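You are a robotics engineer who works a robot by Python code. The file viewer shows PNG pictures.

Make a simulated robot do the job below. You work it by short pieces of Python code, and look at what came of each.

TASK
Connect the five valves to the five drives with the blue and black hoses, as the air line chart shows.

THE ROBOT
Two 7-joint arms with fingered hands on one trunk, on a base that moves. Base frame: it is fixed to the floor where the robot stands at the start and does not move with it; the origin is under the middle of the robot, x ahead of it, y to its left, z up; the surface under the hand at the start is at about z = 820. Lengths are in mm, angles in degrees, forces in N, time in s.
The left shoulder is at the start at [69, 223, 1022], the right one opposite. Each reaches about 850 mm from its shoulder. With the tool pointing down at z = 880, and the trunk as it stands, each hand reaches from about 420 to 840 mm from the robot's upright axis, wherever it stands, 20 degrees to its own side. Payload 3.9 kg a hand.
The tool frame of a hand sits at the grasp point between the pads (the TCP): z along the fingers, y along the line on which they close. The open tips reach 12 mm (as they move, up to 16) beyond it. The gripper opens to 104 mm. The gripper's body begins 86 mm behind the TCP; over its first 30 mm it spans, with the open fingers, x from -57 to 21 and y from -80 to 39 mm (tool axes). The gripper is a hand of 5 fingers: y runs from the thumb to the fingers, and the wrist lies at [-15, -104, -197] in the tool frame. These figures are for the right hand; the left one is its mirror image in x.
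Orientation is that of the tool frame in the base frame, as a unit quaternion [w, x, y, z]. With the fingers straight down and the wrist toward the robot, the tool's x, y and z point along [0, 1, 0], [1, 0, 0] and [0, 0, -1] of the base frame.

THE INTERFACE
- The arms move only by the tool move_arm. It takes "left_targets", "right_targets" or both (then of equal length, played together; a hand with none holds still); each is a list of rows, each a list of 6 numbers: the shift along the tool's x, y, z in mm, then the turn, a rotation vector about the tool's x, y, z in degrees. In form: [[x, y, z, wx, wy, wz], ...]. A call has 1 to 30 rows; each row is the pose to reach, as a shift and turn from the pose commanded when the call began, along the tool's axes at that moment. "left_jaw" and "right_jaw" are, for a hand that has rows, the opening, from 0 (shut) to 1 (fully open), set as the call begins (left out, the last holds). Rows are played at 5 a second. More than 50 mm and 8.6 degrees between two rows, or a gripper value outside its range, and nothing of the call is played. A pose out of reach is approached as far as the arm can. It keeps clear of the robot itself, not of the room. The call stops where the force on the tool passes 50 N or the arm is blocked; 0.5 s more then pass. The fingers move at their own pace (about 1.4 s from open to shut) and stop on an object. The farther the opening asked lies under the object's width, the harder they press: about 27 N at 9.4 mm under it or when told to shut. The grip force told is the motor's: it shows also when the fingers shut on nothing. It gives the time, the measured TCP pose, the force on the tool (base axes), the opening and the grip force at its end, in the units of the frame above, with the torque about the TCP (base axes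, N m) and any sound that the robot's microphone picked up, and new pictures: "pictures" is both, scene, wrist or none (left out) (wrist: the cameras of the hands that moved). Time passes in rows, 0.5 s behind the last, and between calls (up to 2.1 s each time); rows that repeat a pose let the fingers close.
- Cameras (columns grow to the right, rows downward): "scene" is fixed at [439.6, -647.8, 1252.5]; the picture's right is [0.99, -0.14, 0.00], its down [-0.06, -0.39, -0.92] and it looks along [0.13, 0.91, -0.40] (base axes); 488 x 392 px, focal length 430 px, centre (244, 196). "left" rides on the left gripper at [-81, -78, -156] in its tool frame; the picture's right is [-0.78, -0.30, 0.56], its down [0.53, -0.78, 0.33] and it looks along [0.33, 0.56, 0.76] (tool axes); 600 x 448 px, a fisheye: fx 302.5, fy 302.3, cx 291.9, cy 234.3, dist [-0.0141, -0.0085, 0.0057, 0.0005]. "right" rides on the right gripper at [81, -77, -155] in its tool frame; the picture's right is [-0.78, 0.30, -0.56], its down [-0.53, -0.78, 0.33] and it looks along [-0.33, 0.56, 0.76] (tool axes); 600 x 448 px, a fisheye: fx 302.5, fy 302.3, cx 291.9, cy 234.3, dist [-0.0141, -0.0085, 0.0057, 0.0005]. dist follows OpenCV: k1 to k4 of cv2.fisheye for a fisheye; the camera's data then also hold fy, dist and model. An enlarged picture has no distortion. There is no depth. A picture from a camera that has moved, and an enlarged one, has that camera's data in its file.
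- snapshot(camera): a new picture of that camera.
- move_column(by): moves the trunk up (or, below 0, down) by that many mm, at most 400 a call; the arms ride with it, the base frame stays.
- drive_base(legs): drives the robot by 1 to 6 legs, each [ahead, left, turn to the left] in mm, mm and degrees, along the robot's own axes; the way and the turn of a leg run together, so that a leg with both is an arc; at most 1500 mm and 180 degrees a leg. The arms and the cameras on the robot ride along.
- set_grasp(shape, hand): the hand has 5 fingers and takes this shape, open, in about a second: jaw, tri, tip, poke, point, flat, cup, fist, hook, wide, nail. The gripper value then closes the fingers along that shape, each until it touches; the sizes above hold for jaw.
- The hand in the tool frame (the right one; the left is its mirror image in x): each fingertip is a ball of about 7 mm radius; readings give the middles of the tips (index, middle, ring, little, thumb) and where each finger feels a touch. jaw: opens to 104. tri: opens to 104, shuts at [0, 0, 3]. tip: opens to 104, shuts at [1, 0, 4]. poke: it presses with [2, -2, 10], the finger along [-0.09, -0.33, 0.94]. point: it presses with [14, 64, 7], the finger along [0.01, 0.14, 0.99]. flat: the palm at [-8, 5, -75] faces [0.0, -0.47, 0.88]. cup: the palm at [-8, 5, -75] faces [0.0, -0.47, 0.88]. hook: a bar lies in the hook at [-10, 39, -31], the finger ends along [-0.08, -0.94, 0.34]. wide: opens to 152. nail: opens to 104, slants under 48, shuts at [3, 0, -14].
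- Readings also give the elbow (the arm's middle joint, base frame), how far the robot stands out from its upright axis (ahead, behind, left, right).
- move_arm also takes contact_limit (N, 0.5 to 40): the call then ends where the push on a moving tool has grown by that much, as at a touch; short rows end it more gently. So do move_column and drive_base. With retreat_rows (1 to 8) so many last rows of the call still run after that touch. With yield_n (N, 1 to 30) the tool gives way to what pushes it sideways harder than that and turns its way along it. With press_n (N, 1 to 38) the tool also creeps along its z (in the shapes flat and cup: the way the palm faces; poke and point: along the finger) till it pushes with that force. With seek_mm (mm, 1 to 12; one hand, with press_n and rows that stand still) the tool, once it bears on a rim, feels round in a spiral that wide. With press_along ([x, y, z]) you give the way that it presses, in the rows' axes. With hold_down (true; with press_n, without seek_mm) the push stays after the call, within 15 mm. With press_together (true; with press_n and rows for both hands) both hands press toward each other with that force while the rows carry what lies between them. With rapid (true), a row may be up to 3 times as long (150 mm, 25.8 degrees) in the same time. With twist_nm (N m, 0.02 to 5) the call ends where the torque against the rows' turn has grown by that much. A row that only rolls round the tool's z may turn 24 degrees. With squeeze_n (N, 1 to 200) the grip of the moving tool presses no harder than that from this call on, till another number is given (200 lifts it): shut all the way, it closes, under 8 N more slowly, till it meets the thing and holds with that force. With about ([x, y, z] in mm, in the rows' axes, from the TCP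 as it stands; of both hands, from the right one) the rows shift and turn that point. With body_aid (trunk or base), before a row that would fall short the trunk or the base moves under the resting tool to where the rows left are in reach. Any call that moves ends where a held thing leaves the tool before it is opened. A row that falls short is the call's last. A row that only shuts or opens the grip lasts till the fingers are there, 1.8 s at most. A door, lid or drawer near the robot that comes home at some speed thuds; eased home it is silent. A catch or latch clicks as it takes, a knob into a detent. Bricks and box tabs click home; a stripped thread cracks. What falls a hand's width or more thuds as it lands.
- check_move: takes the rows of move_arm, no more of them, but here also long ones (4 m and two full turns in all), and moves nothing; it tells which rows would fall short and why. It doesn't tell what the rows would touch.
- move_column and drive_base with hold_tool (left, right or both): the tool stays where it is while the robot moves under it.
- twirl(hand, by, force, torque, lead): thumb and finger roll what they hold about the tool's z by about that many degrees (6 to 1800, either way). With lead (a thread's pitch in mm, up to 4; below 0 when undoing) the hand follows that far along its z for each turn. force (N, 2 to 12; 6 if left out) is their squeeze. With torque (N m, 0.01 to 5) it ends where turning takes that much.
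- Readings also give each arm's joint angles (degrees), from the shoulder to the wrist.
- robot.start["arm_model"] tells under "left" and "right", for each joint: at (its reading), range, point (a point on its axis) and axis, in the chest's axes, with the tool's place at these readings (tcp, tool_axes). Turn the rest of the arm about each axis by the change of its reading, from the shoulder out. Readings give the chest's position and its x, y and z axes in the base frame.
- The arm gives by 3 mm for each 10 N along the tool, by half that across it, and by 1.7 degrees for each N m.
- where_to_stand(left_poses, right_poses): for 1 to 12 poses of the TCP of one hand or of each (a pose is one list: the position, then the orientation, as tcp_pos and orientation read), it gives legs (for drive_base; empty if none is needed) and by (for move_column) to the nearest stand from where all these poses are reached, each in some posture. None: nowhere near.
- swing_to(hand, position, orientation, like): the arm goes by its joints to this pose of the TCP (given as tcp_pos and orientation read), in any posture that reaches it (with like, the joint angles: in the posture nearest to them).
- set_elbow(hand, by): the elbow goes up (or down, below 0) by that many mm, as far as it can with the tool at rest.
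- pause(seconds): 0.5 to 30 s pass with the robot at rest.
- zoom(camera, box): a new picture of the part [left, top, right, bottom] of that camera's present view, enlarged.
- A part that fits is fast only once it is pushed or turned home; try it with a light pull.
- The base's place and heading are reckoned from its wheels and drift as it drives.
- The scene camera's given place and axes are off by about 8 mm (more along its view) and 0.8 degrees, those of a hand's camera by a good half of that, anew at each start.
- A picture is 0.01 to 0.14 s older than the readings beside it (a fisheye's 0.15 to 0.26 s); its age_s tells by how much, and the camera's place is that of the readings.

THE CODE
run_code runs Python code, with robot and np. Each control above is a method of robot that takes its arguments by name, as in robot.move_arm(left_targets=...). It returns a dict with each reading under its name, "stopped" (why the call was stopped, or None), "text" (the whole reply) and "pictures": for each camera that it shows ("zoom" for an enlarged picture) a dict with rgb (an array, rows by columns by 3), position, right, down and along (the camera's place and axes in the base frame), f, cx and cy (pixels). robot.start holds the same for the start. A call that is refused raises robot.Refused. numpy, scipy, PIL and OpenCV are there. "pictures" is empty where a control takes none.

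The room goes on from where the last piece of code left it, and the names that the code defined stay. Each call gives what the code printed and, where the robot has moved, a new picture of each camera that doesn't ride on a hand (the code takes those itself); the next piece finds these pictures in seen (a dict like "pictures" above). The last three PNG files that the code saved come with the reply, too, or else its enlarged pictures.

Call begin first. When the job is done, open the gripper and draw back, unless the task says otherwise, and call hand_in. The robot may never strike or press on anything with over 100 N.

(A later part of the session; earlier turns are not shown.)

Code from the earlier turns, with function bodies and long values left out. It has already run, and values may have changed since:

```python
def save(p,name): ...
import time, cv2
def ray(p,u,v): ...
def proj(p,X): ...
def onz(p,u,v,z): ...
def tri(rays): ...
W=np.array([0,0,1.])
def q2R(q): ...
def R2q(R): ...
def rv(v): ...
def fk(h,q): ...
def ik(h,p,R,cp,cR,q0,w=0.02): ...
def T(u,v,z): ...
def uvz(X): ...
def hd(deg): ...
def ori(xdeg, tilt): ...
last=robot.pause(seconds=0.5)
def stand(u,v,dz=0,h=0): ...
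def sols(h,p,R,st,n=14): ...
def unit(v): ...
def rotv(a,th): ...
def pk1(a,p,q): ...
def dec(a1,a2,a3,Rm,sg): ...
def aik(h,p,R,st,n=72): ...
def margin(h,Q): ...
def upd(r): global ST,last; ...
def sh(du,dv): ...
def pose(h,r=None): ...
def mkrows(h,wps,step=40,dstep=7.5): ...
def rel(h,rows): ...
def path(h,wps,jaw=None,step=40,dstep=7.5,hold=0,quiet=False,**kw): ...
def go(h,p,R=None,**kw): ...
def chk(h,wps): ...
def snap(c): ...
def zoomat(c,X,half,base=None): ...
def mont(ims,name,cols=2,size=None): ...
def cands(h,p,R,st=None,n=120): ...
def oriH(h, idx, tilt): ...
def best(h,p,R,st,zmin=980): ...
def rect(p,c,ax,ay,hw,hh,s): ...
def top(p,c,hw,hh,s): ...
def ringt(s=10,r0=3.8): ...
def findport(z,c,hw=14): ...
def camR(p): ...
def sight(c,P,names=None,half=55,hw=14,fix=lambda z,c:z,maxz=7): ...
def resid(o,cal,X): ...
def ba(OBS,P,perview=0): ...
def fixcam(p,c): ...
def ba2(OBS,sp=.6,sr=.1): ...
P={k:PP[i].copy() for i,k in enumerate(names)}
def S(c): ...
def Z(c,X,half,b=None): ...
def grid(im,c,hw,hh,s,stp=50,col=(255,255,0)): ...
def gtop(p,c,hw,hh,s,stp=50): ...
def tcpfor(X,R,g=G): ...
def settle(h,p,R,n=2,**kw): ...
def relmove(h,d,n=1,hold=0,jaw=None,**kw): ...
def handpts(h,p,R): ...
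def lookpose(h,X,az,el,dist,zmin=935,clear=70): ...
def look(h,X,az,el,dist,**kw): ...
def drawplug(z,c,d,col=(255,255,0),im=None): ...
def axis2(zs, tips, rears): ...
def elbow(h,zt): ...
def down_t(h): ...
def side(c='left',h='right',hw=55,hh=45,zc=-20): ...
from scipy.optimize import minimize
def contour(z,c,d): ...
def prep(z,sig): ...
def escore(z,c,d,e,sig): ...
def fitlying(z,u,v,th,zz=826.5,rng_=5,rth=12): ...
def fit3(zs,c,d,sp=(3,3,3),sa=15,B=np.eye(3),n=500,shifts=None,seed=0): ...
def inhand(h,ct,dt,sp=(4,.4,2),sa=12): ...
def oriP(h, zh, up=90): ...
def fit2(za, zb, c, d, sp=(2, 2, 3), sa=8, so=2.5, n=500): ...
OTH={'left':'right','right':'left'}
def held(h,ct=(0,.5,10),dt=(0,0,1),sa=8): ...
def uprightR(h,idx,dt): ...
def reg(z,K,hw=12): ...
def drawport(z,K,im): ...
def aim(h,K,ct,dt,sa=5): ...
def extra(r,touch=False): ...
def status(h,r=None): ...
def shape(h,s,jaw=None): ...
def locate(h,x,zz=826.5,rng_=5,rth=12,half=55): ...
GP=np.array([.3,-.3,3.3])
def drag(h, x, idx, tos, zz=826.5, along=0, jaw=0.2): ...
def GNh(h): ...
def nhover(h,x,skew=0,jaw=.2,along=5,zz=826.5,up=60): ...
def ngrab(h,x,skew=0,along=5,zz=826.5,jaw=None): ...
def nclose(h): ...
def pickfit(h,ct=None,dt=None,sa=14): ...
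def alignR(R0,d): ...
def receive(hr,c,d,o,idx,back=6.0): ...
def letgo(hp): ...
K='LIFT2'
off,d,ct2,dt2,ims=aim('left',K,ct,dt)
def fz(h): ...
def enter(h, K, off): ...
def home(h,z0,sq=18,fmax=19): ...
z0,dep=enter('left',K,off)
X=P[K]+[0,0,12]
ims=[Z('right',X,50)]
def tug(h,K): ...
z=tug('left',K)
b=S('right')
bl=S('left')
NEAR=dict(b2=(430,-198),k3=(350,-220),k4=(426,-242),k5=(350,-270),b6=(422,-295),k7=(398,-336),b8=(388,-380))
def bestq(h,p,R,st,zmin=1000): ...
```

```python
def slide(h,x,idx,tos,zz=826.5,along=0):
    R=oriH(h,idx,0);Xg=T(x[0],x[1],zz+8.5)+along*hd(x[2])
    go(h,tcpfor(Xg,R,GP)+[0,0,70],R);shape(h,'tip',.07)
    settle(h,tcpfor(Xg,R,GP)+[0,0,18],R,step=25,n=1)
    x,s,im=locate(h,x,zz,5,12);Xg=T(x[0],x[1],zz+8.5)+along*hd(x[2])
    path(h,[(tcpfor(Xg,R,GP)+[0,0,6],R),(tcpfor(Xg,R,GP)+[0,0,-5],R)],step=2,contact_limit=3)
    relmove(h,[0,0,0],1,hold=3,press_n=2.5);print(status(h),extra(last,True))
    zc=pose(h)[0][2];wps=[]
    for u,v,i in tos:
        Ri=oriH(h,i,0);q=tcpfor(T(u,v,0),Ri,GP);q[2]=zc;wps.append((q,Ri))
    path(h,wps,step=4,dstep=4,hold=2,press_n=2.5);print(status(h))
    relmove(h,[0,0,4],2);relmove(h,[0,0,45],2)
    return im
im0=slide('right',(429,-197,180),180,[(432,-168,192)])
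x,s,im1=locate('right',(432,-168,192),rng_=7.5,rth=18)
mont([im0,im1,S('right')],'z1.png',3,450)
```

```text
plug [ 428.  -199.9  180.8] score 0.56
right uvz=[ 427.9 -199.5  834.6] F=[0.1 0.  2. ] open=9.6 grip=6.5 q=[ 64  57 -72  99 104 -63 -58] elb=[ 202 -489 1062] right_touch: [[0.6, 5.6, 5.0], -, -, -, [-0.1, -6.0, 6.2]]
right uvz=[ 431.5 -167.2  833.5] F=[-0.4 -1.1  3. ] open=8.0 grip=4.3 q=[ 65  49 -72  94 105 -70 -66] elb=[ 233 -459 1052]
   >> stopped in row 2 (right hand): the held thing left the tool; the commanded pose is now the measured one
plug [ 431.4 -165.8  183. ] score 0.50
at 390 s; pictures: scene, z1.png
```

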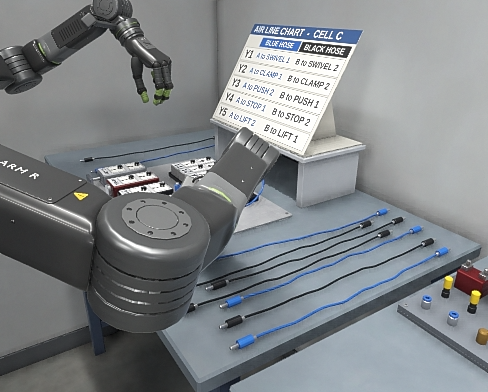

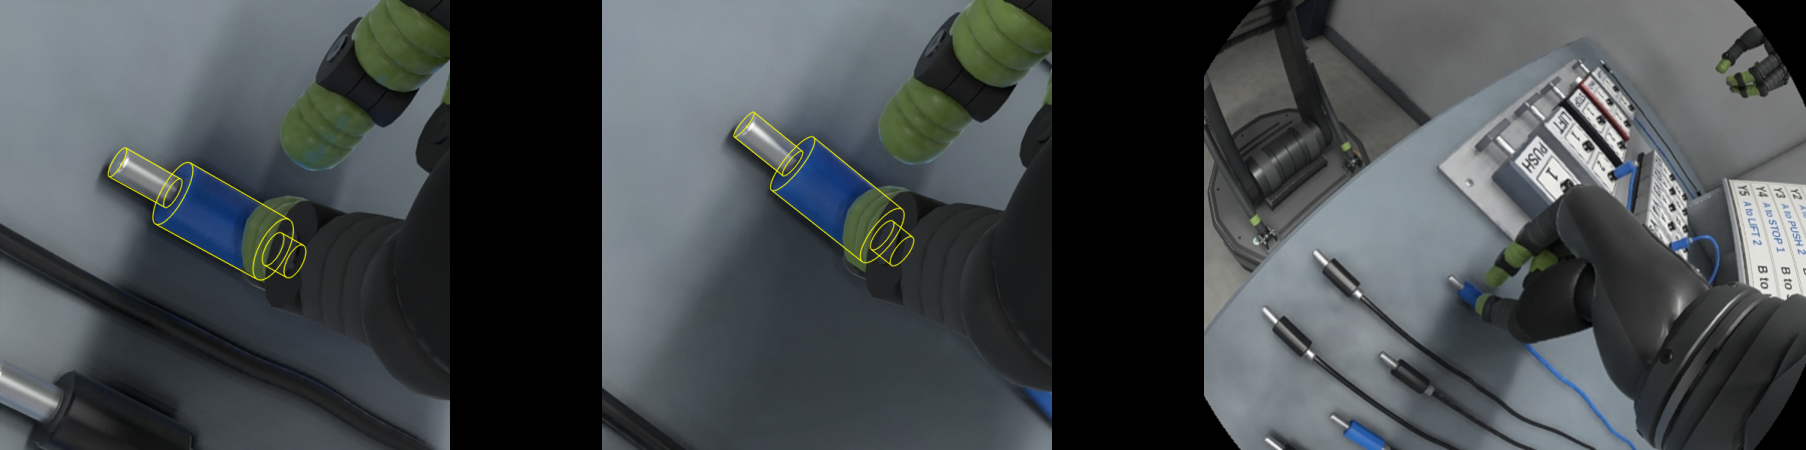

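```python
def slide(h,x,idx,tos,zz=826.5,along=0):
    R=oriH(h,idx,0);Xg=T(x[0],x[1],zz+8.5)+along*hd(x[2])
    go(h,tcpfor(Xg,R,GP)+[0,0,70],R);shape(h,'tip',.07)
    settle(h,tcpfor(Xg,R,GP)+[0,0,18],R,step=25,n=1)
    x,s,im=locate(h,x,zz,5,12);Xg=T(x[0],x[1],zz+8.5)+along*hd(x[2])
    path(h,[(tcpfor(Xg,R,GP)+[0,0,6],R),(tcpfor(Xg,R,GP)+[0,0,-5],R)],step=2,contact_limit=3)
    relmove(h,[0,0,0],1,hold=3,press_n=2.5,squeeze_n=5);print(status(h))
    zc=pose(h)[0][2];wps=[]
    for u,v,i in tos:
        Ri=oriH(h,i,0);q=tcpfor(T(u,v,0),Ri,GP);q[2]=zc;wps.append((q,Ri))
    path(h,wps,step=4,dstep=4,hold=2,press_n=2.5);print(status(h))
    relmove(h,[0,0,2],1,hold=2,jaw=.15);relmove(h,[0,0,55],3)
    return im
def turnto(h,p,a0,a1,n=None):
    n=int(abs(a1-a0)//60)+1;p0=pose(h)[0]
    path(h,[(p0+(p-p0)*(i+1)/n,oriH(h,a0+(a1-a0)*(i+1)/n,0)) for i in range(n)],dstep=8)
def heading(h):
    R=pose(h)[1];x=uvz(R[:,0])*(1 if h=='right' else -1);return np.degrees(np.arctan2(x[1],x[0]))%360
relmove('right',[0,0,80],3,jaw=.2)
turnto('right',T(440,-190,940),192,60);print(elbow('right',1170));turnto('right',T(430,-170,920),60,18);print(status('right'))
x,s,im0=nhover('right',x,skew=14,jaw=.21)
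x,z0=ngrab('right',x,skew=14,along=5)
mont([im0,z0],'z1.png',3,500)
```

```text
1169.7
right uvz=[ 429.9 -171.1  918.7] F=[-0.1 -0.5 -0.8] open=20.3 grip=0.0 q=[ 106   28 -110  112   79 -106  154] elb=[ 319 -359 1207]
right uvz=[ 423.7 -167.4  833. ] F=[ 0.4 -0.3 -0.4] open=21.8 grip=0.1 q=[  98   24 -119  109   72  -98  160] elb=[ 334 -339 1167]
plug [ 432.  -166.   182.9] score 0.54
plug [ 432.6 -164.5  182.5] score 0.56
   >> stopped in row 12 (right hand): contact
right uvz=[ 425.7 -164.3  812.7] F=[-0.6  0.3  0.5] open=21.9 grip=0.0 q=[  96   23 -119  107   70  -97  160] elb=[ 334 -335 1156] STOP right_touch: [[5.7, 14.2, -7.0], -, -, -, -] | stopped in row 12 (right hand): contact
at 409 s; pictures: scene, z1.png
```

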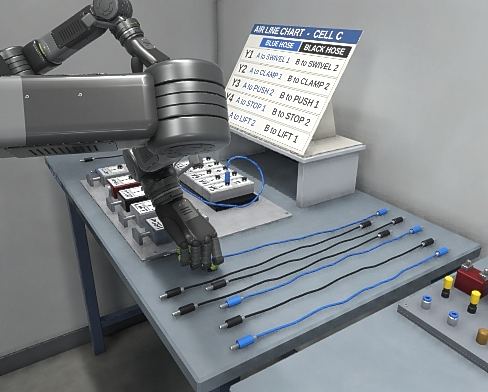

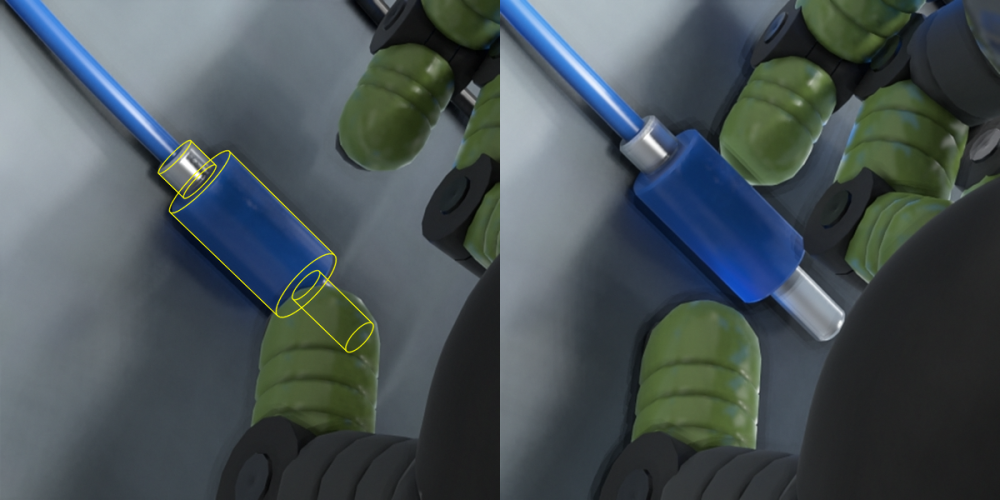

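```python
c_,d_,im0=nclose('right')
if c_ is not None:
    path('right',[(T(425,-168,900),oriH('right',20,0)),(T(420,-175,1000),oriH('right',50,0)),(T(420,-180,1150),oriH('right',70,0))],step=16,dstep=6);print(status('right'))
b=S('right')
mont([im0,gtop(b,T(650,-180,826),170,250,1.0)],'z1.png',3,500)
```

```text
right uvz=[ 425.9 -164.1  812.5] F=[ 0.1 -0.6  2.6] open=8.4 grip=5.1 q=[  96   23 -119  107   70  -97  161] elb=[ 335 -335 1153] right_touch: [[4.4, 7.5, -12.4], -, -, -, [1.7, -7.4, -14.8]]
right uvz=[ 424.5 -165.   822.1] F=[-0.  0.  0.] open=6.5 grip=12.9 q=[  97   24 -118  108   71  -98  160] elb=[ 333 -336 1158] right_touch: [[4.7, 4.4, -14.1], -, -, -, [2.1, -7.4, -15.5]]
inhand [  6.66  -0.52 -11.95] [-1.   -0.03 -0.05] 0.57
right uvz=[ 422.3 -179.6 1149.9] F=[-0.2  0.1  0.2] open=6.4 grip=13.1 q=[132  45 -96 119  88 -97  89] elb=[ 218 -441 1305]
at 418 s; pictures: scene, z1.png
```

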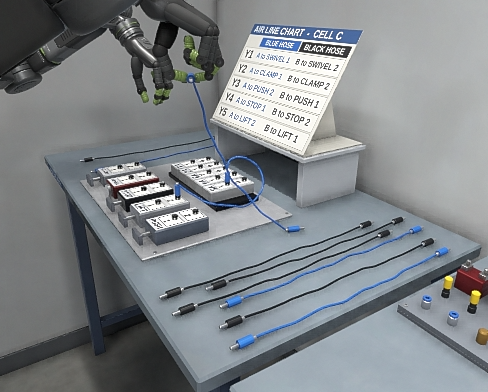

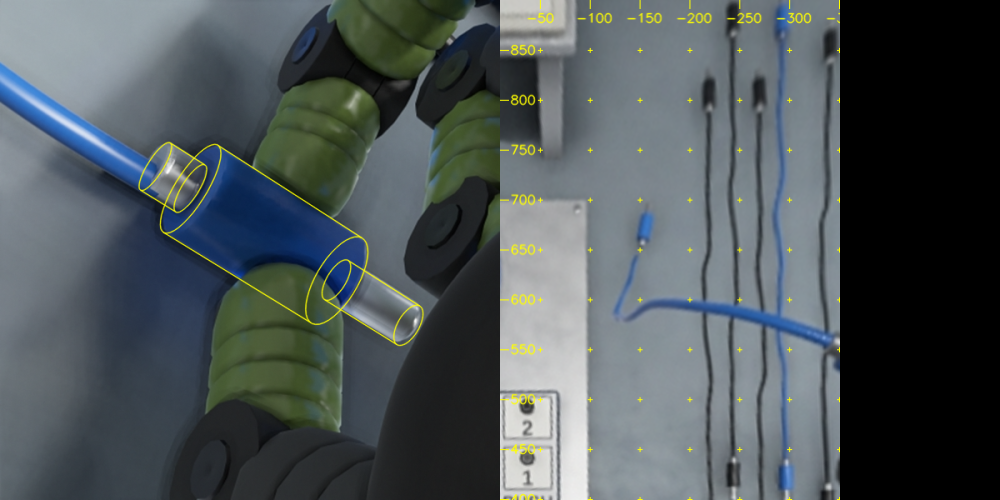

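```python
for v in(60,100,130,160): print(v,[int(bestq('right',T(510,v,1010),oriP('right',a),ST)[0]) for a in(75,90,105)],[int(bestq('left',T(510,v-12,1025),oriH('left',a,0),ST)[0]) for a in(175,190,205)])
go('left',T(500,260,1090),oriH('left',200,0),jaw=.25)
path('right',[(T(385,-180,1185),oriH('right',80,0))],step=12);print(status('right'))
b=S('right');im0=gtop(b,T(620,-130,826),170,170,1.3)
path('right',[(T(430,-30,1150),oriH('right',90,-35)),(T(510,110,1010),oriP('right',90))],step=20,dstep=6);print(status('right'))
go('left',T(495,220,1080),oriH('left',200,0));print(status('left'))
pct,pdt,c,d,o,ims=pickfit('right',c_,d_)
mont([im0,S('left')]+ims,'z1.png',2,450)
```

```text
60 [26, 37, 40] [41, 49, 51]
100 [24, 34, 43] [41, 48, 50]
130 [24, 34, 47] [38, 47, 49]
160 [25, 34, 43] [38, 44, 50]
right uvz=[ 380.9 -180.2 1185.3] F=[-0.1 -0.6 -0.4] open=6.3 grip=12.7 q=[137  49 -91 121  95 -97  80] elb=[ 191 -460 1310]
right uvz=[ 511.7  110.3 1011. ] F=[0.  0.1 0.5] open=6.1 grip=13.0 q=[ 52  26 -65 102   6 -15 137] elb=[ 263 -350  958]
left uvz=[ 494.6  220.8 1080.5] F=[ 0.   1.1 -0.5] open=26.4 grip=0.1 q=[ 83  48 -49  90 101 -91 -28] elb=[ 255  456 1118]
pick c [ 8.14 -0.34 -9.16] d [-1.   -0.07 -0.03] world [ 511.32  101.49 1018.84] [-0.07 -0.03 -1.  ] off [-1.22 -2.35  1.17] scores 0.61 0.58
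at 428 s; pictures: scene, z1.png
```

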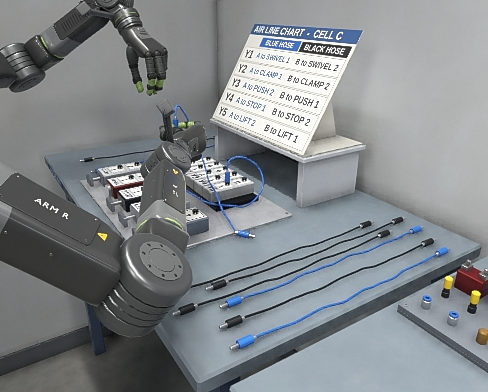

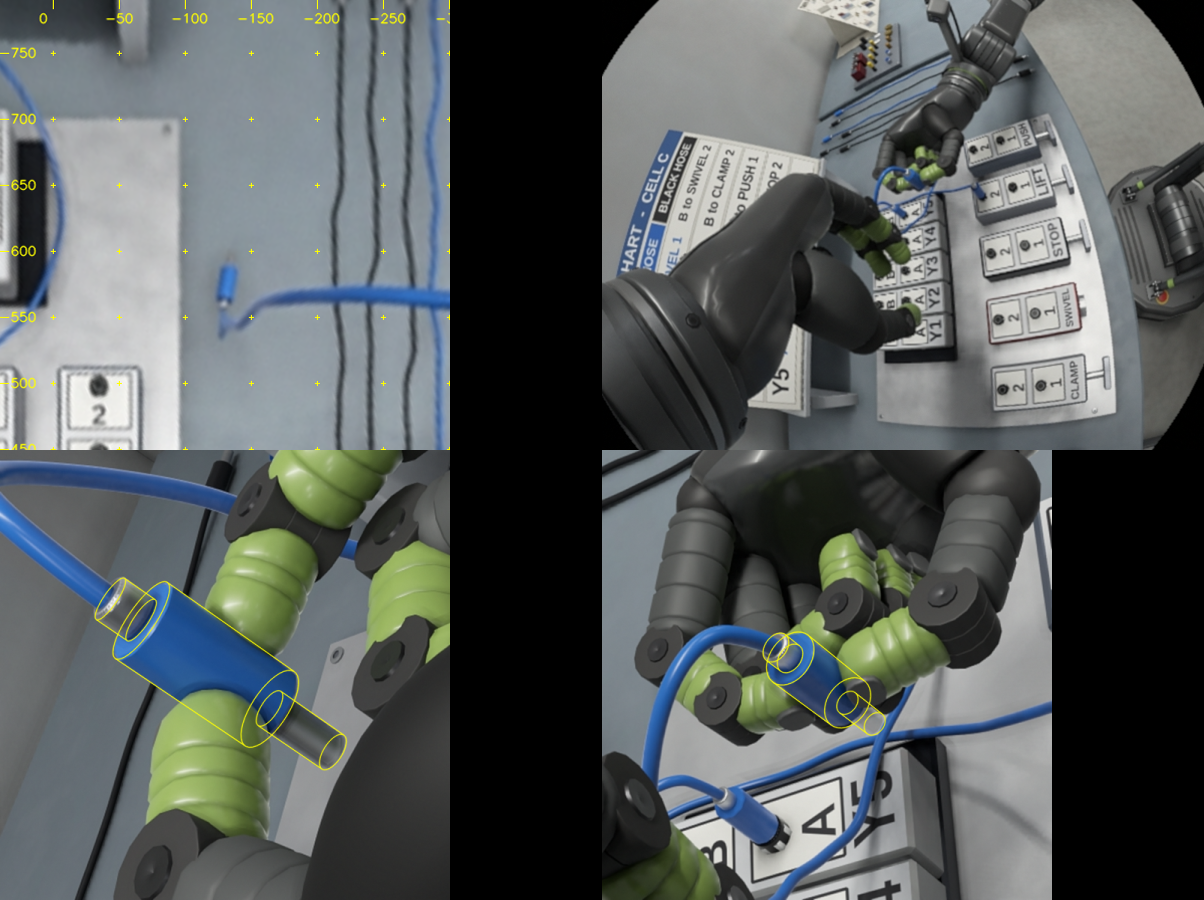

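```python
def letgo(hp,sq=12):
    hr=OTH[hp];p,Rm=pose(hp)
    relmove(hp,T(0,0,-1.5),1,hold=3,jaw=.16);print(status(hr),extra(last,True))
    relmove(hp,T(0,0,-2),1,hold=2,jaw=.26)
    relmove(hp,-40*Rm[:,2]+[0,0,-6],4)
    relmove(hr,[0,0,0],1,hold=3,jaw=0,squeeze_n=sq);print(status(hr),extra(last,True))
    return held(hr,(0,.7,8),(0,-.05,1))
ok,ims=receive('left',c,d,o,190,back=6.5);print(ok)
if ok:
    ct,dt,i2=letgo('right');ims=ims[:2]+i2
mont(ims,'z1.png',4,400)
```

```text
left uvz=[ 511.1  100.  1058.1] F=[ 0.  -0.2  1.2] open=26.4 grip=0.0 q=[ 84  32 -54  82 100 -88 -29] elb=[ 313  383 1115]
recv fit [ 0.31  0.44 -0.08] [-0.04 -0.03 -1.  ] 0.58
left uvz=[ 511.5  101.  1029.1] F=[ 0.9  0.3 -0.1] open=26.4 grip=0.0 q=[ 80  32 -55  83  98 -86 -31] elb=[ 304  385 1095] right_touch: [[3.7, 4.8, -13.9], -, -, -, [3.1, -8.0, -14.9]]
left uvz=[ 512.   100.7 1030.1] F=[-1.  -1.1  0.3] open=9.2 grip=8.7 q=[ 80  32 -55  83  99 -86 -30] elb=[ 306  388 1098] left_touch: [[-5.0, 6.3, 4.4], [12.7, 9.3, 10.3], -, -, [0.6, -3.0, 1.6]] | right_touch: [[3.5, 5.6, -13.4], -, -, -, [2.7, -6.8, -14.8]]
False
at 436 s; pictures: scene, z1.png
```

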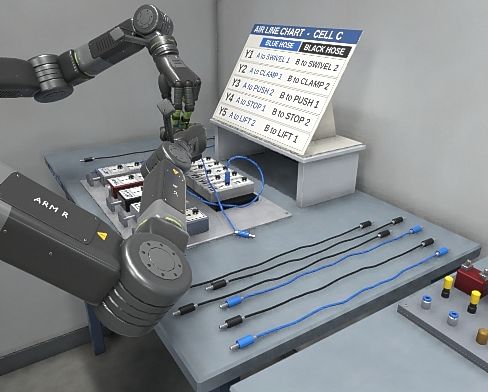

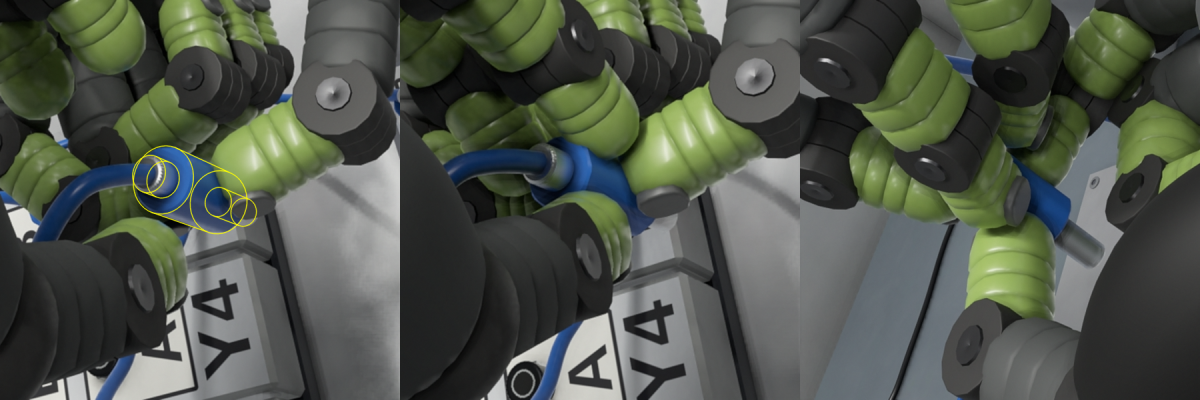

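```python
ct,dt,ims=letgo('right')
print(last['left_fingertips'])
mont(ims,'z1.png',4,450)
```

```text
left uvz=[ 512.5  101.  1030.2] F=[ 0.5 -0.6  0.2] open=6.3 grip=6.3 q=[ 80  32 -55  83  99 -86 -31] elb=[ 310  386 1095] left_touch: [[-3.8, 5.7, 4.6], [8.5, 6.4, 5.1], -, -, [0.1, -3.2, 3.3]] | right_touch: [[8.3, 15.5, -15.1], -, -, -, -]
left uvz=[ 512.3  100.7 1030. ] F=[-0.2 -0.1 -0.1] open=3.8 grip=7.9 q=[ 80  32 -55  83  99 -86 -31] elb=[ 310  386 1095] left_touch: [[-4.6, 4.9, 5.4], [5.1, 5.7, 3.6], -, -, [0.5, -3.7, 2.3]]
held c [ 0.45 -0.57  8.91] d [ 0.11 -0.19  0.98] tip [ 3.14 -5.17 32.82] off [ 0.42 -2.21 -6.16] scores 0.43 0.47
[[-8.8, 8.2, 4.8], [8.8, 9.8, 2.7], [24.5, -4.1, -67.1], [36.7, -5.7, -71.1], [0.4, -9.3, 3.2]]
at 441 s; pictures: scene, z1.png
```

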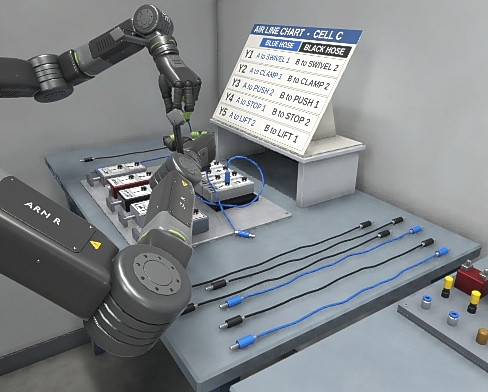

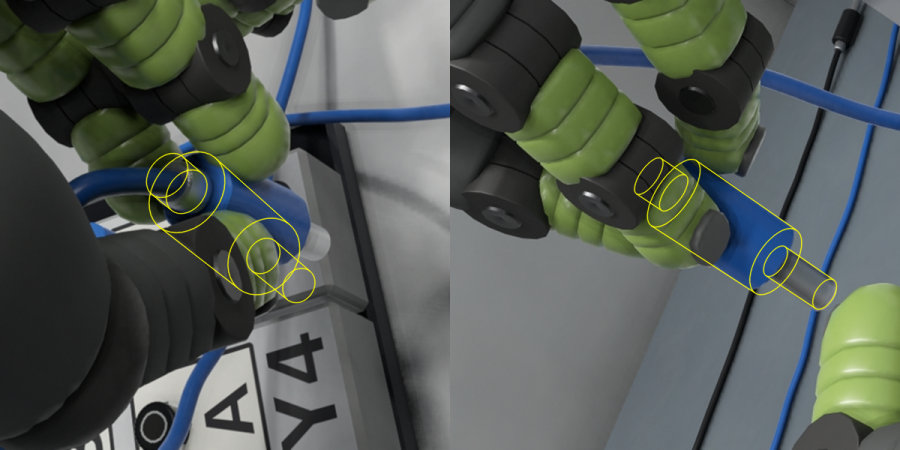

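```python
COL='blue'
ISSL=np.r_[np.ones(24),np.zeros(16),np.ones(12),np.zeros(4)].astype(bool)
def colmaps(z):
    if 'cm' not in z:
        g=cv2.GaussianBlur(z['rgb'].astype(np.float32),(0,0),1.2)+6;r_,g_,b_=g[...,0],g[...,1],g[...,2]
        green=np.clip(((g_-b_)/g_-.1)/.12,0,1);blue=np.clip(((b_-r_)/b_-.33)/.15,0,1);dark=np.clip((135-g.max(2))/45,0,1)
        z['cm']=np.dstack([blue,dark*(1-green)*(1-blue),(1-green)*(1-blue)]).astype(np.float32)
    return z['cm']
def escore(z,c,d,e,sig):
    pts,nr,w=contour(z,c,d);g=prep(z,sig);m=proj(z,np.vstack([pts+e*nr,pts-e*nr,pts-(e+.4)*nr])).astype(np.float32);n=len(pts)
    v=cv2.remap(g,m[None,:2*n,0],m[None,:2*n,1],cv2.INTER_LINEAR,borderMode=cv2.BORDER_REPLICATE)[0]
    cm=cv2.remap(colmaps(z),m[None,:,0],m[None,:,1],cv2.INTER_LINEAR,borderMode=cv2.BORDER_REPLICATE)[0]
    k=np.where(ISSL,cm[2*n:,0 if COL=='blue' else 1],cm[2*n:,2]);df=np.tanh(np.linalg.norm(v[:n]-v[n:],axis=1)/np.where(ISSL,3.5,2.5))
    return float((w*df*(.1+.9*k)).sum()/w.sum())
ct,dt,ims=held('left',(0,.7,8),(0,-.05,1))
mont(ims,'z1.png',4,450)
```

```text
held c [-0.82  0.13 10.27] d [-0.04  0.01  1.  ] tip [-1.74  0.29 34.75] off [ 1.67 -1.68 -2.95] scores 0.30 0.47
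at 441 s; pictures: z1.png
```

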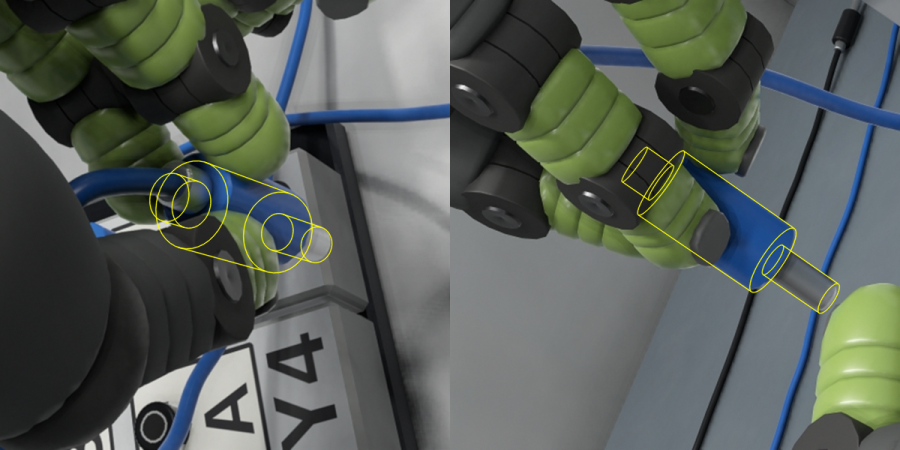

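```python
def backoff(hp):
    s=1 if hp=='right' else -1;p=uvz(pose(hp)[0])
    path(hp,[(T(p[0]-50,p[1]-s*90,p[2]+15),oriP(hp,90*s,60)),(T(p[0]-70,p[1]-s*150,1040),oriH(hp,100*s,-20))],step=25);elbow(hp,1130);print(status(hp))
def hover(h,K,idx,ct,dt,az,el=25,dist=280):
    RL=uprightR(h,idx,dt);tip=ct+24.5*dt;p,R0=pose(h)
    q=P[K]-RL@tip;m=q+[0,0,100];m[2]=max(m[2],min(p[2],1020))
    path(h,[(m,RL),(q+[0,0,50],RL)],step=16);
    go(h,q+[0,0,18],RL,step=6,contact_limit=4,hold=1);print(status(h))
    look(OTH[h],P[K]+[0,0,10],az,el,dist)
    return aim(h,K,ct,dt,sa=6)
backoff('right')
K='Y3A'
off,d,ct2,dt2,ims=hover('left',K,208,ct,dt,240);print(ct2,dt2)
mont([S('left'),S('right')]+ims,'z1.png',2,450)
```

```text
right uvz=[ 442.2  -80.4 1040. ] F=[ 0.6  0.5 -0.4] open=27.7 grip=0.1 q=[ 88  48 -70 123  70 -74  72] elb=[ 258 -456 1136]
left uvz=[611.  136.9 933.3] F=[-1.   0.4  0.3] open=3.7 grip=8.7 q=[ 75  30 -60  69  84 -70 -31] elb=[ 309  374 1070]
right uvz=[657.5 -21.8 945.2] F=[-0.2 -0.   0.2] open=27.7 grip=0.0 q=[ 84  29 -86  80  73 -28 -29] elb=[ 321 -361 1101]
aim tip off [ 0.61  0.79 18.16] own [-0.77  1.22 18.16] tilt [-2.92  0.11] port [-0.93 -0.16] [0.97 2.77] sc 0.53 0.56 0.29 0.45
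[-0.13 -0.41 12.55] [-0.08 -0.02  1.  ]
at 453 s; pictures: scene, z1.png
```

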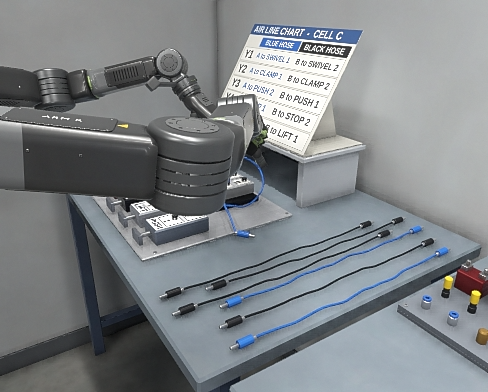

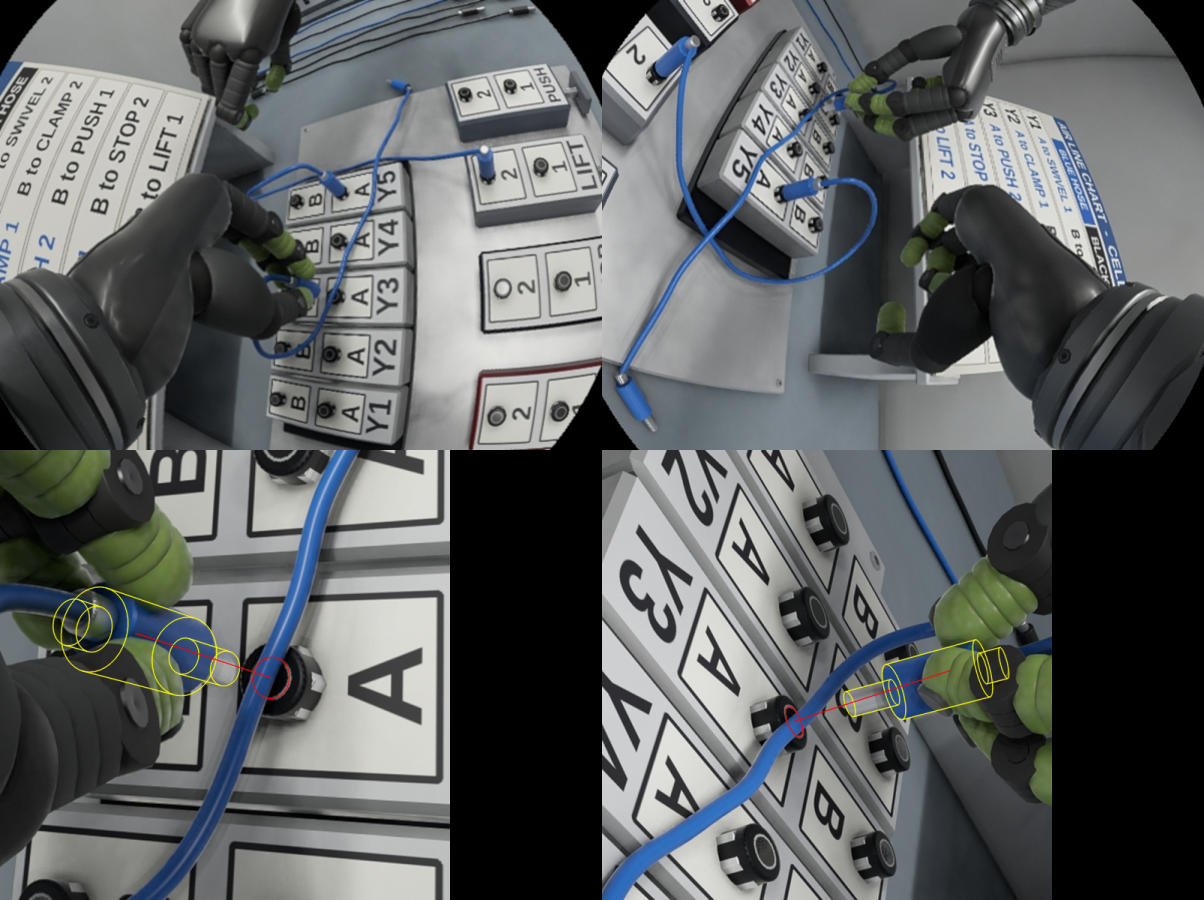

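```python
p0,R0=pose('left');q=p0-off  # tip at the mouth
path('left',[(q+T(11,0,18),R0),(q+T(11,0,1.2),R0)],step=4,contact_limit=3);print(status('left'))
path('left',[(q+T(0,0,1.5),R0),(q+T(-12,0,1.2),R0)],step=3,contact_limit=3);print(status('left'))
path('left',[(q+T(-8,0,4),R0),(q+T(0,0,6),R0),(q+T(0,0,16),R0)],step=4,hold=1)
off,d,ct2,dt2,ims=aim('left',K,ct2,dt2);print(ct2,dt2)
mont(ims,'z1.png',2,500)
```

```text
left uvz=[622.6 136.1 913.3] F=[ 0.3 -0.1 -0.1] open=3.7 grip=8.5 q=[ 75  28 -60  66  84 -69 -34] elb=[ 312  365 1063]
left uvz=[598.  136.  919.6] F=[ 0.4  0.8 -0.7] open=3.7 grip=7.9 q=[ 73  32 -59  74  83 -70 -29] elb=[ 296  382 1056]
aim tip off [ 0.25  0.25 12.73] own [-0.41  0.45 12.73] tilt [-1.87  0.82] port [-0.63 -0.13] [-2.29 -2.88] sc 0.94 0.95 0.29 0.41
[ 0.54 -0.4  12.68] [-0.06 -0.02  1.  ]
at 460 s; pictures: scene, z1.png
```

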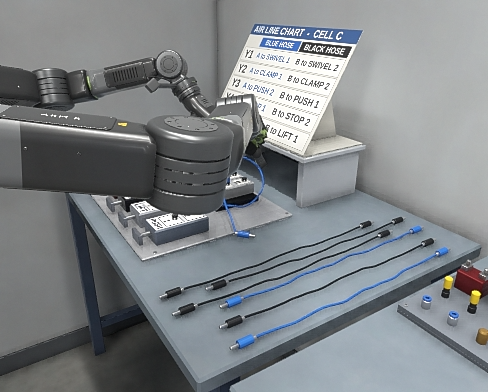

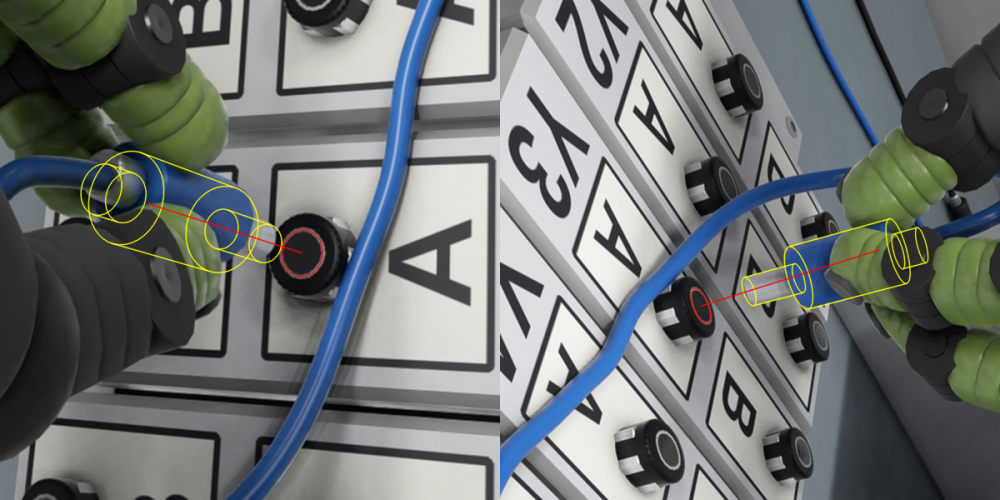

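```python
off,d,ct2,dt2,ims=aim('left',K,np.array([0,1.3,10.5]),unit([-.06,-.13,1]),sa=6);print(ct2,dt2)
z=Z('left',P[K]+[0,0,25],30)
mont(ims+[z],'z1.png',3,500)
```

```text
aim tip off [-0.17 -0.26 14.46] own [-0.76 -0.08 14.46] tilt [-2.45  0.64] port [-0.63 -0.13] [-2.29 -2.88] sc 0.94 0.95 0.28 0.38
[ 0.3  -0.07 10.95] [-0.07 -0.02  1.  ]
at 460 s; pictures: z1.png
```

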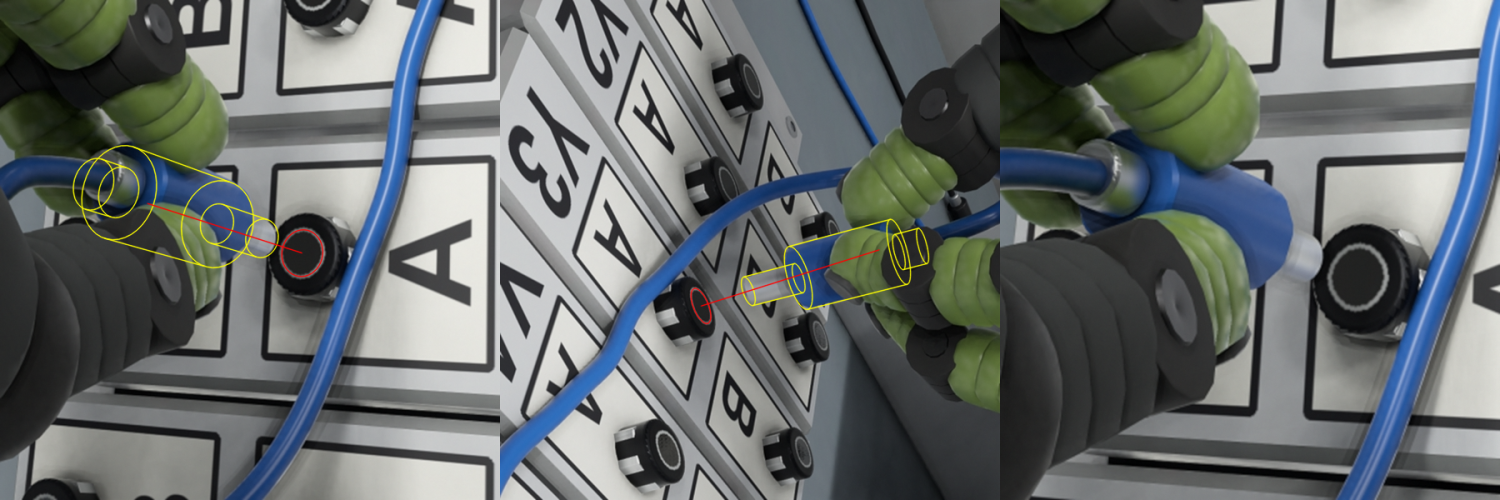

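```python
def finish(h,K,off):
    z0,dep=enter(h,K,off);X=P[K]+[0,0,12];ims=[Z(OTH[h],X,50)];ok=False
    if dep>3.5:
        ok=home(h,z0);print('snap',ok)
    if ok: ims.append(tug(h,K))
    else: ims+=[Z(OTH[h],X,50),Z(h,X,50)]
    return ok,z0,ims
off[2]=13.3
ok,z0,ims=finish('left',K,off)
mont(ims+[S('right')],'z1.png',3,450)
```

```text
dep -0.3 [ 0.1 -0.3 -0.1] 3.7 8.5
  dep 0.6 [-0.3  0.2  1.1] 2.5 8.3
  dep 3.0 [0.  0.3 2.4] 4.6 12.4
  dep 3.3 [-1.3 -0.6  5.5] 3.7 11.9
  dep 4.5 [-0.5  0.4  7.2] 3.7 11.8
  dep 6.4 [-1.8  0.7  8.8] 4.2 18.3
  dep 6.9 [-0.8  0.1 11.4] 4.3 17.4
  dep 8.5 [-1.   1.3 12.8] 4.1 17.8
  dep 9.2 [-2.9  2.3 14.7] 4.7 18.8
  dep 9.4 [-3.1  3.2 16.1] 4.7 18.5
  dep 9.4 [-3.4  2.7 19.1] 3.6 18.6
snap False
at 472 s; pictures: scene, z1.png
```

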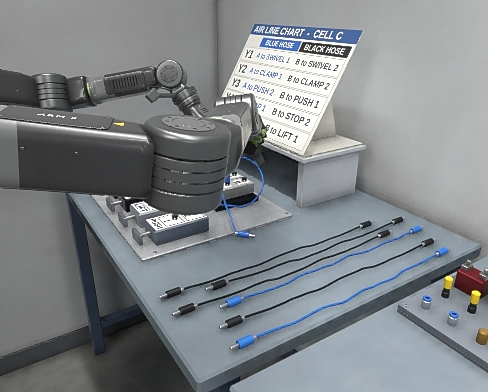

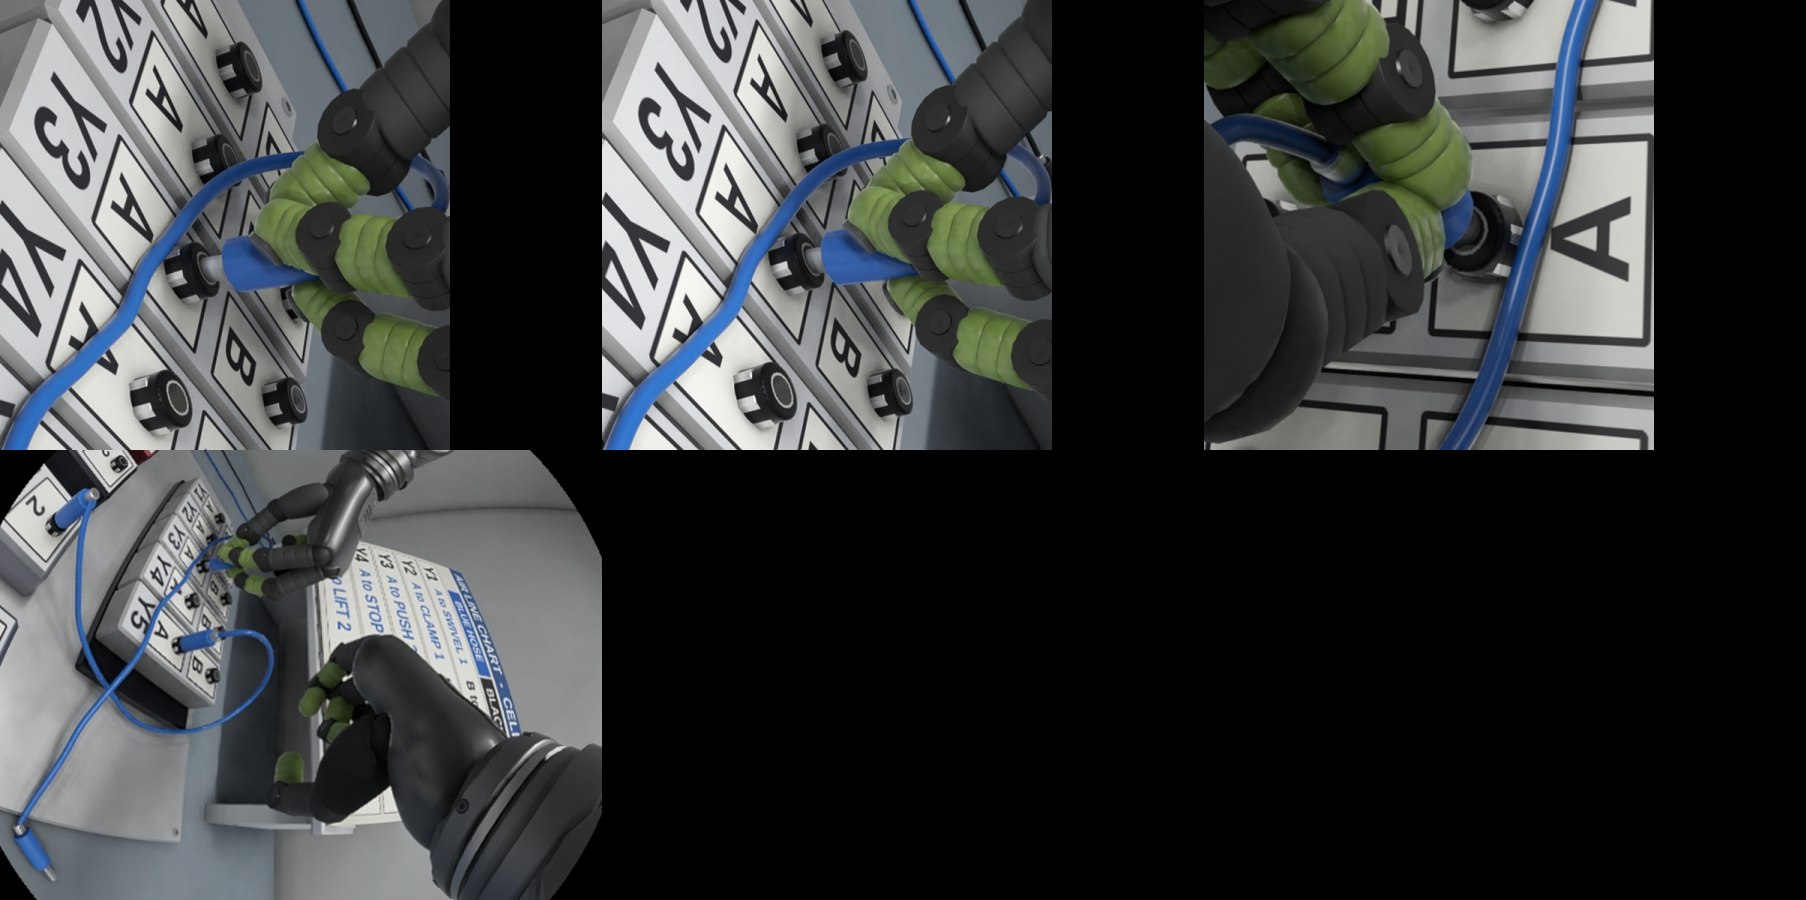

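```python
def home(h,z0,sq=18,fmax=21):
    for i in range(16):
        f=fz(h);lat=np.clip(f[:2]*.3,-1,1)*(np.linalg.norm(f[:2])>1.2)
        relmove(h,T(lat[0],lat[1],-2.5 if f[2]<11 else -1.5),2,hold=2,jaw=0,squeeze_n=sq)
        dep=z0-pose(h)[0][2];f=fz(h);print('  dep %.1f'%dep,f.round(1),last[h+'_opening'],last[h+'_grip_force'])
        if 'snap' in last['text'] or 'click' in last['text']: return True
        if f[2]>fmax or dep>17 or last['stopped']: break
    return False
relmove('left',T(-1.3,1.1,5),3,hold=2);print(fz('left'))
relmove('left',T(*(fz('left')[:2]*.4),0),2,hold=2);print(fz('left'))
X=P[K]+[0,0,12];ims=[Z('right',X,50)]
ok=home('left',z0);print(ok)
mont(ims+[Z('right',X,50),Z('left',X,50)],'z1.png',3,450)
```

```text
[-0.82 -0.04 11.74]
[-0.62 -0.5  11.05]
  dep 8.3 [-1.2  1.2 13.6] 3.5 18.0
  dep 8.4 [-2.2  0.2 15.9] 3.5 17.5
  dep 8.5 [-1.3  0.3 16.8] 3.5 17.7
  dep 9.4 [-0.8  0.2 19.4] 3.6 18.5
  dep 9.7 [ 0.6  1.2 21.1] 3.6 18.6
False
at 478 s; pictures: scene, z1.png
```

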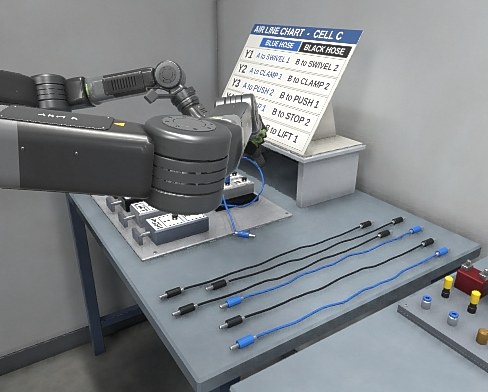

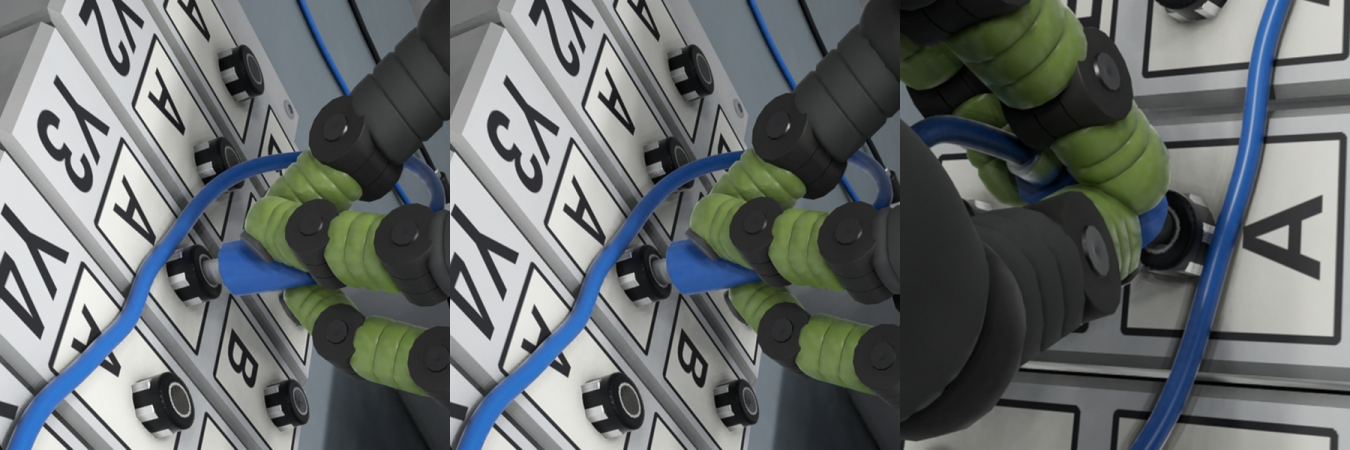

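```python
def unload(h,to=2):
    for i in range(6):
        f=fz(h)
        if f[2]<to+1.5: break
        relmove(h,T(*(np.clip(f[:2]*.3,-1,1)),float(np.clip((f[2]-to)*.5,1,7))),3,hold=2)
    print('unloaded',fz(h),last[h+'_opening'])
def regn(z,K):
    # register on free neighbouring ports
    o=[]
    for k in P:
        if k in DONE or k==K: continue
        u,v=proj(z,P[k])
        if 60<u<540 and 60<v<540:
            X,s=findport(z,P[k],11)
            if X is not None and s>.75: o.append(X-P[k])
    if not o: return z,None
    o=np.median(o,0);z=dict(z);z['position']=z['position']-o;return z,o
DONE={'Y5A','LIFT2'}
def inport(K,cams=('left','right'),half=60):
    X=P[K]+[0,0,12];zs=[regn(Z(c,X,half),K)[0] for c in cams];bst=None
    def un(x): d=unit(T(np.tan(np.radians(x[0])),np.tan(np.radians(x[1])),-1));return P[K]+T(x[3],x[4],0)-(12+x[2])*d,d
    def f(x,e,s):
        c,d=un(x);return -np.mean([escore(z,c,d,e,s) for z in zs])+.01*(x[3]**2+x[4]**2)+.00005*(x[0]**2+x[1]**2)
    cs=[np.array([a,b,g,0,0.]) for a in range(-15,16,5) for b in range(-15,16,5) for g in(0,2,4,6,8)];sc=np.array([f(x,.9,2.) for x in cs])
    for i in sc.argsort()[:4]:
        x=cs[i]
        for e,s in((.8,2.),(.35,1.)):
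            r=minimize(f,x,args=(e,s),method='Nelder-Mead',options=dict(initial_simplex=x+np.vstack([np.zeros(5),np.diag([2,2,.7,.4,.4])]),xatol=.05,fatol=1e-4));x=r.x
        if bst is None or r.fun<bst.fun:bst=r
    c,d=un(bst.x);print('inport tilt(tip dir) u,v, gap, off',bst.x.round(1),round(-bst.fun,2))
    return c,d,bst.x,[drawport(z,K,drawplug(z,c,d)) for z in zs]
unload('left')
c,d,xx,ims=inport(K);p,Rm=pose('left');print(Rm.T@(c-p),last['left_fingertips'])
mont(ims,'z1.png',2,600)
```

```text
unloaded [0.96 0.07 3.42] 3.4
inport tilt(tip dir) u,v, gap, off [-0.7  6.4  5.8  0.6  0.4] 0.25
[ 1.66  5.19 10.98] [[-6.5, 1.2, 2.0], [9.5, 12.7, 3.7], [24.5, -4.1, -67.1], [36.7, -5.7, -71.1], [1.1, -4.7, 0.9]]
at 481 s; pictures: scene, z1.png
```

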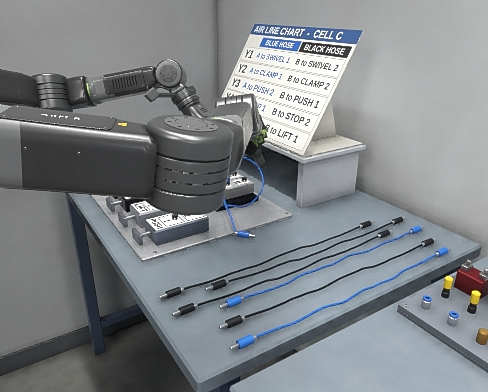

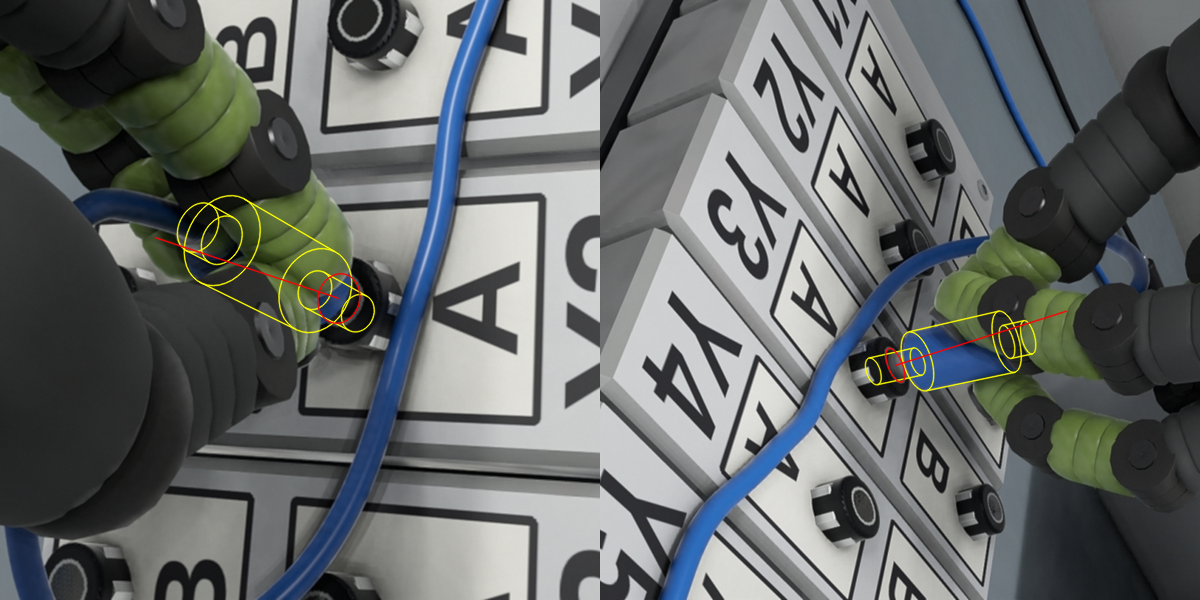

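```python
relmove('left',T(0,0,1),1,hold=5,jaw=.22);print(status('left'),last['left_fingertips'])
c,d,xx,ims=inport(K);p,Rm=pose('left');print(Rm.T@(c-p))
mont(ims,'z1.png',2,600)
```

```text
left uvz=[608.1 139.4 905.7] F=[-0.2  0.2  0.4] open=26.0 grip=0.1 q=[ 72  30 -60  70  83 -68 -32] elb=[ 297  375 1056] [[-9.3, 19.0, 2.6], [9.5, 18.9, 4.3], [25.3, -6.5, -56.7], [37.7, -7.9, -63.6], [-0.2, -20.2, 3.4]]
inport tilt(tip dir) u,v, gap, off [-2.8  2.8  6.6 -0.2 -0.9] 0.43
[1.34 6.06 9.06]
at 483 s; pictures: scene, z1.png
```

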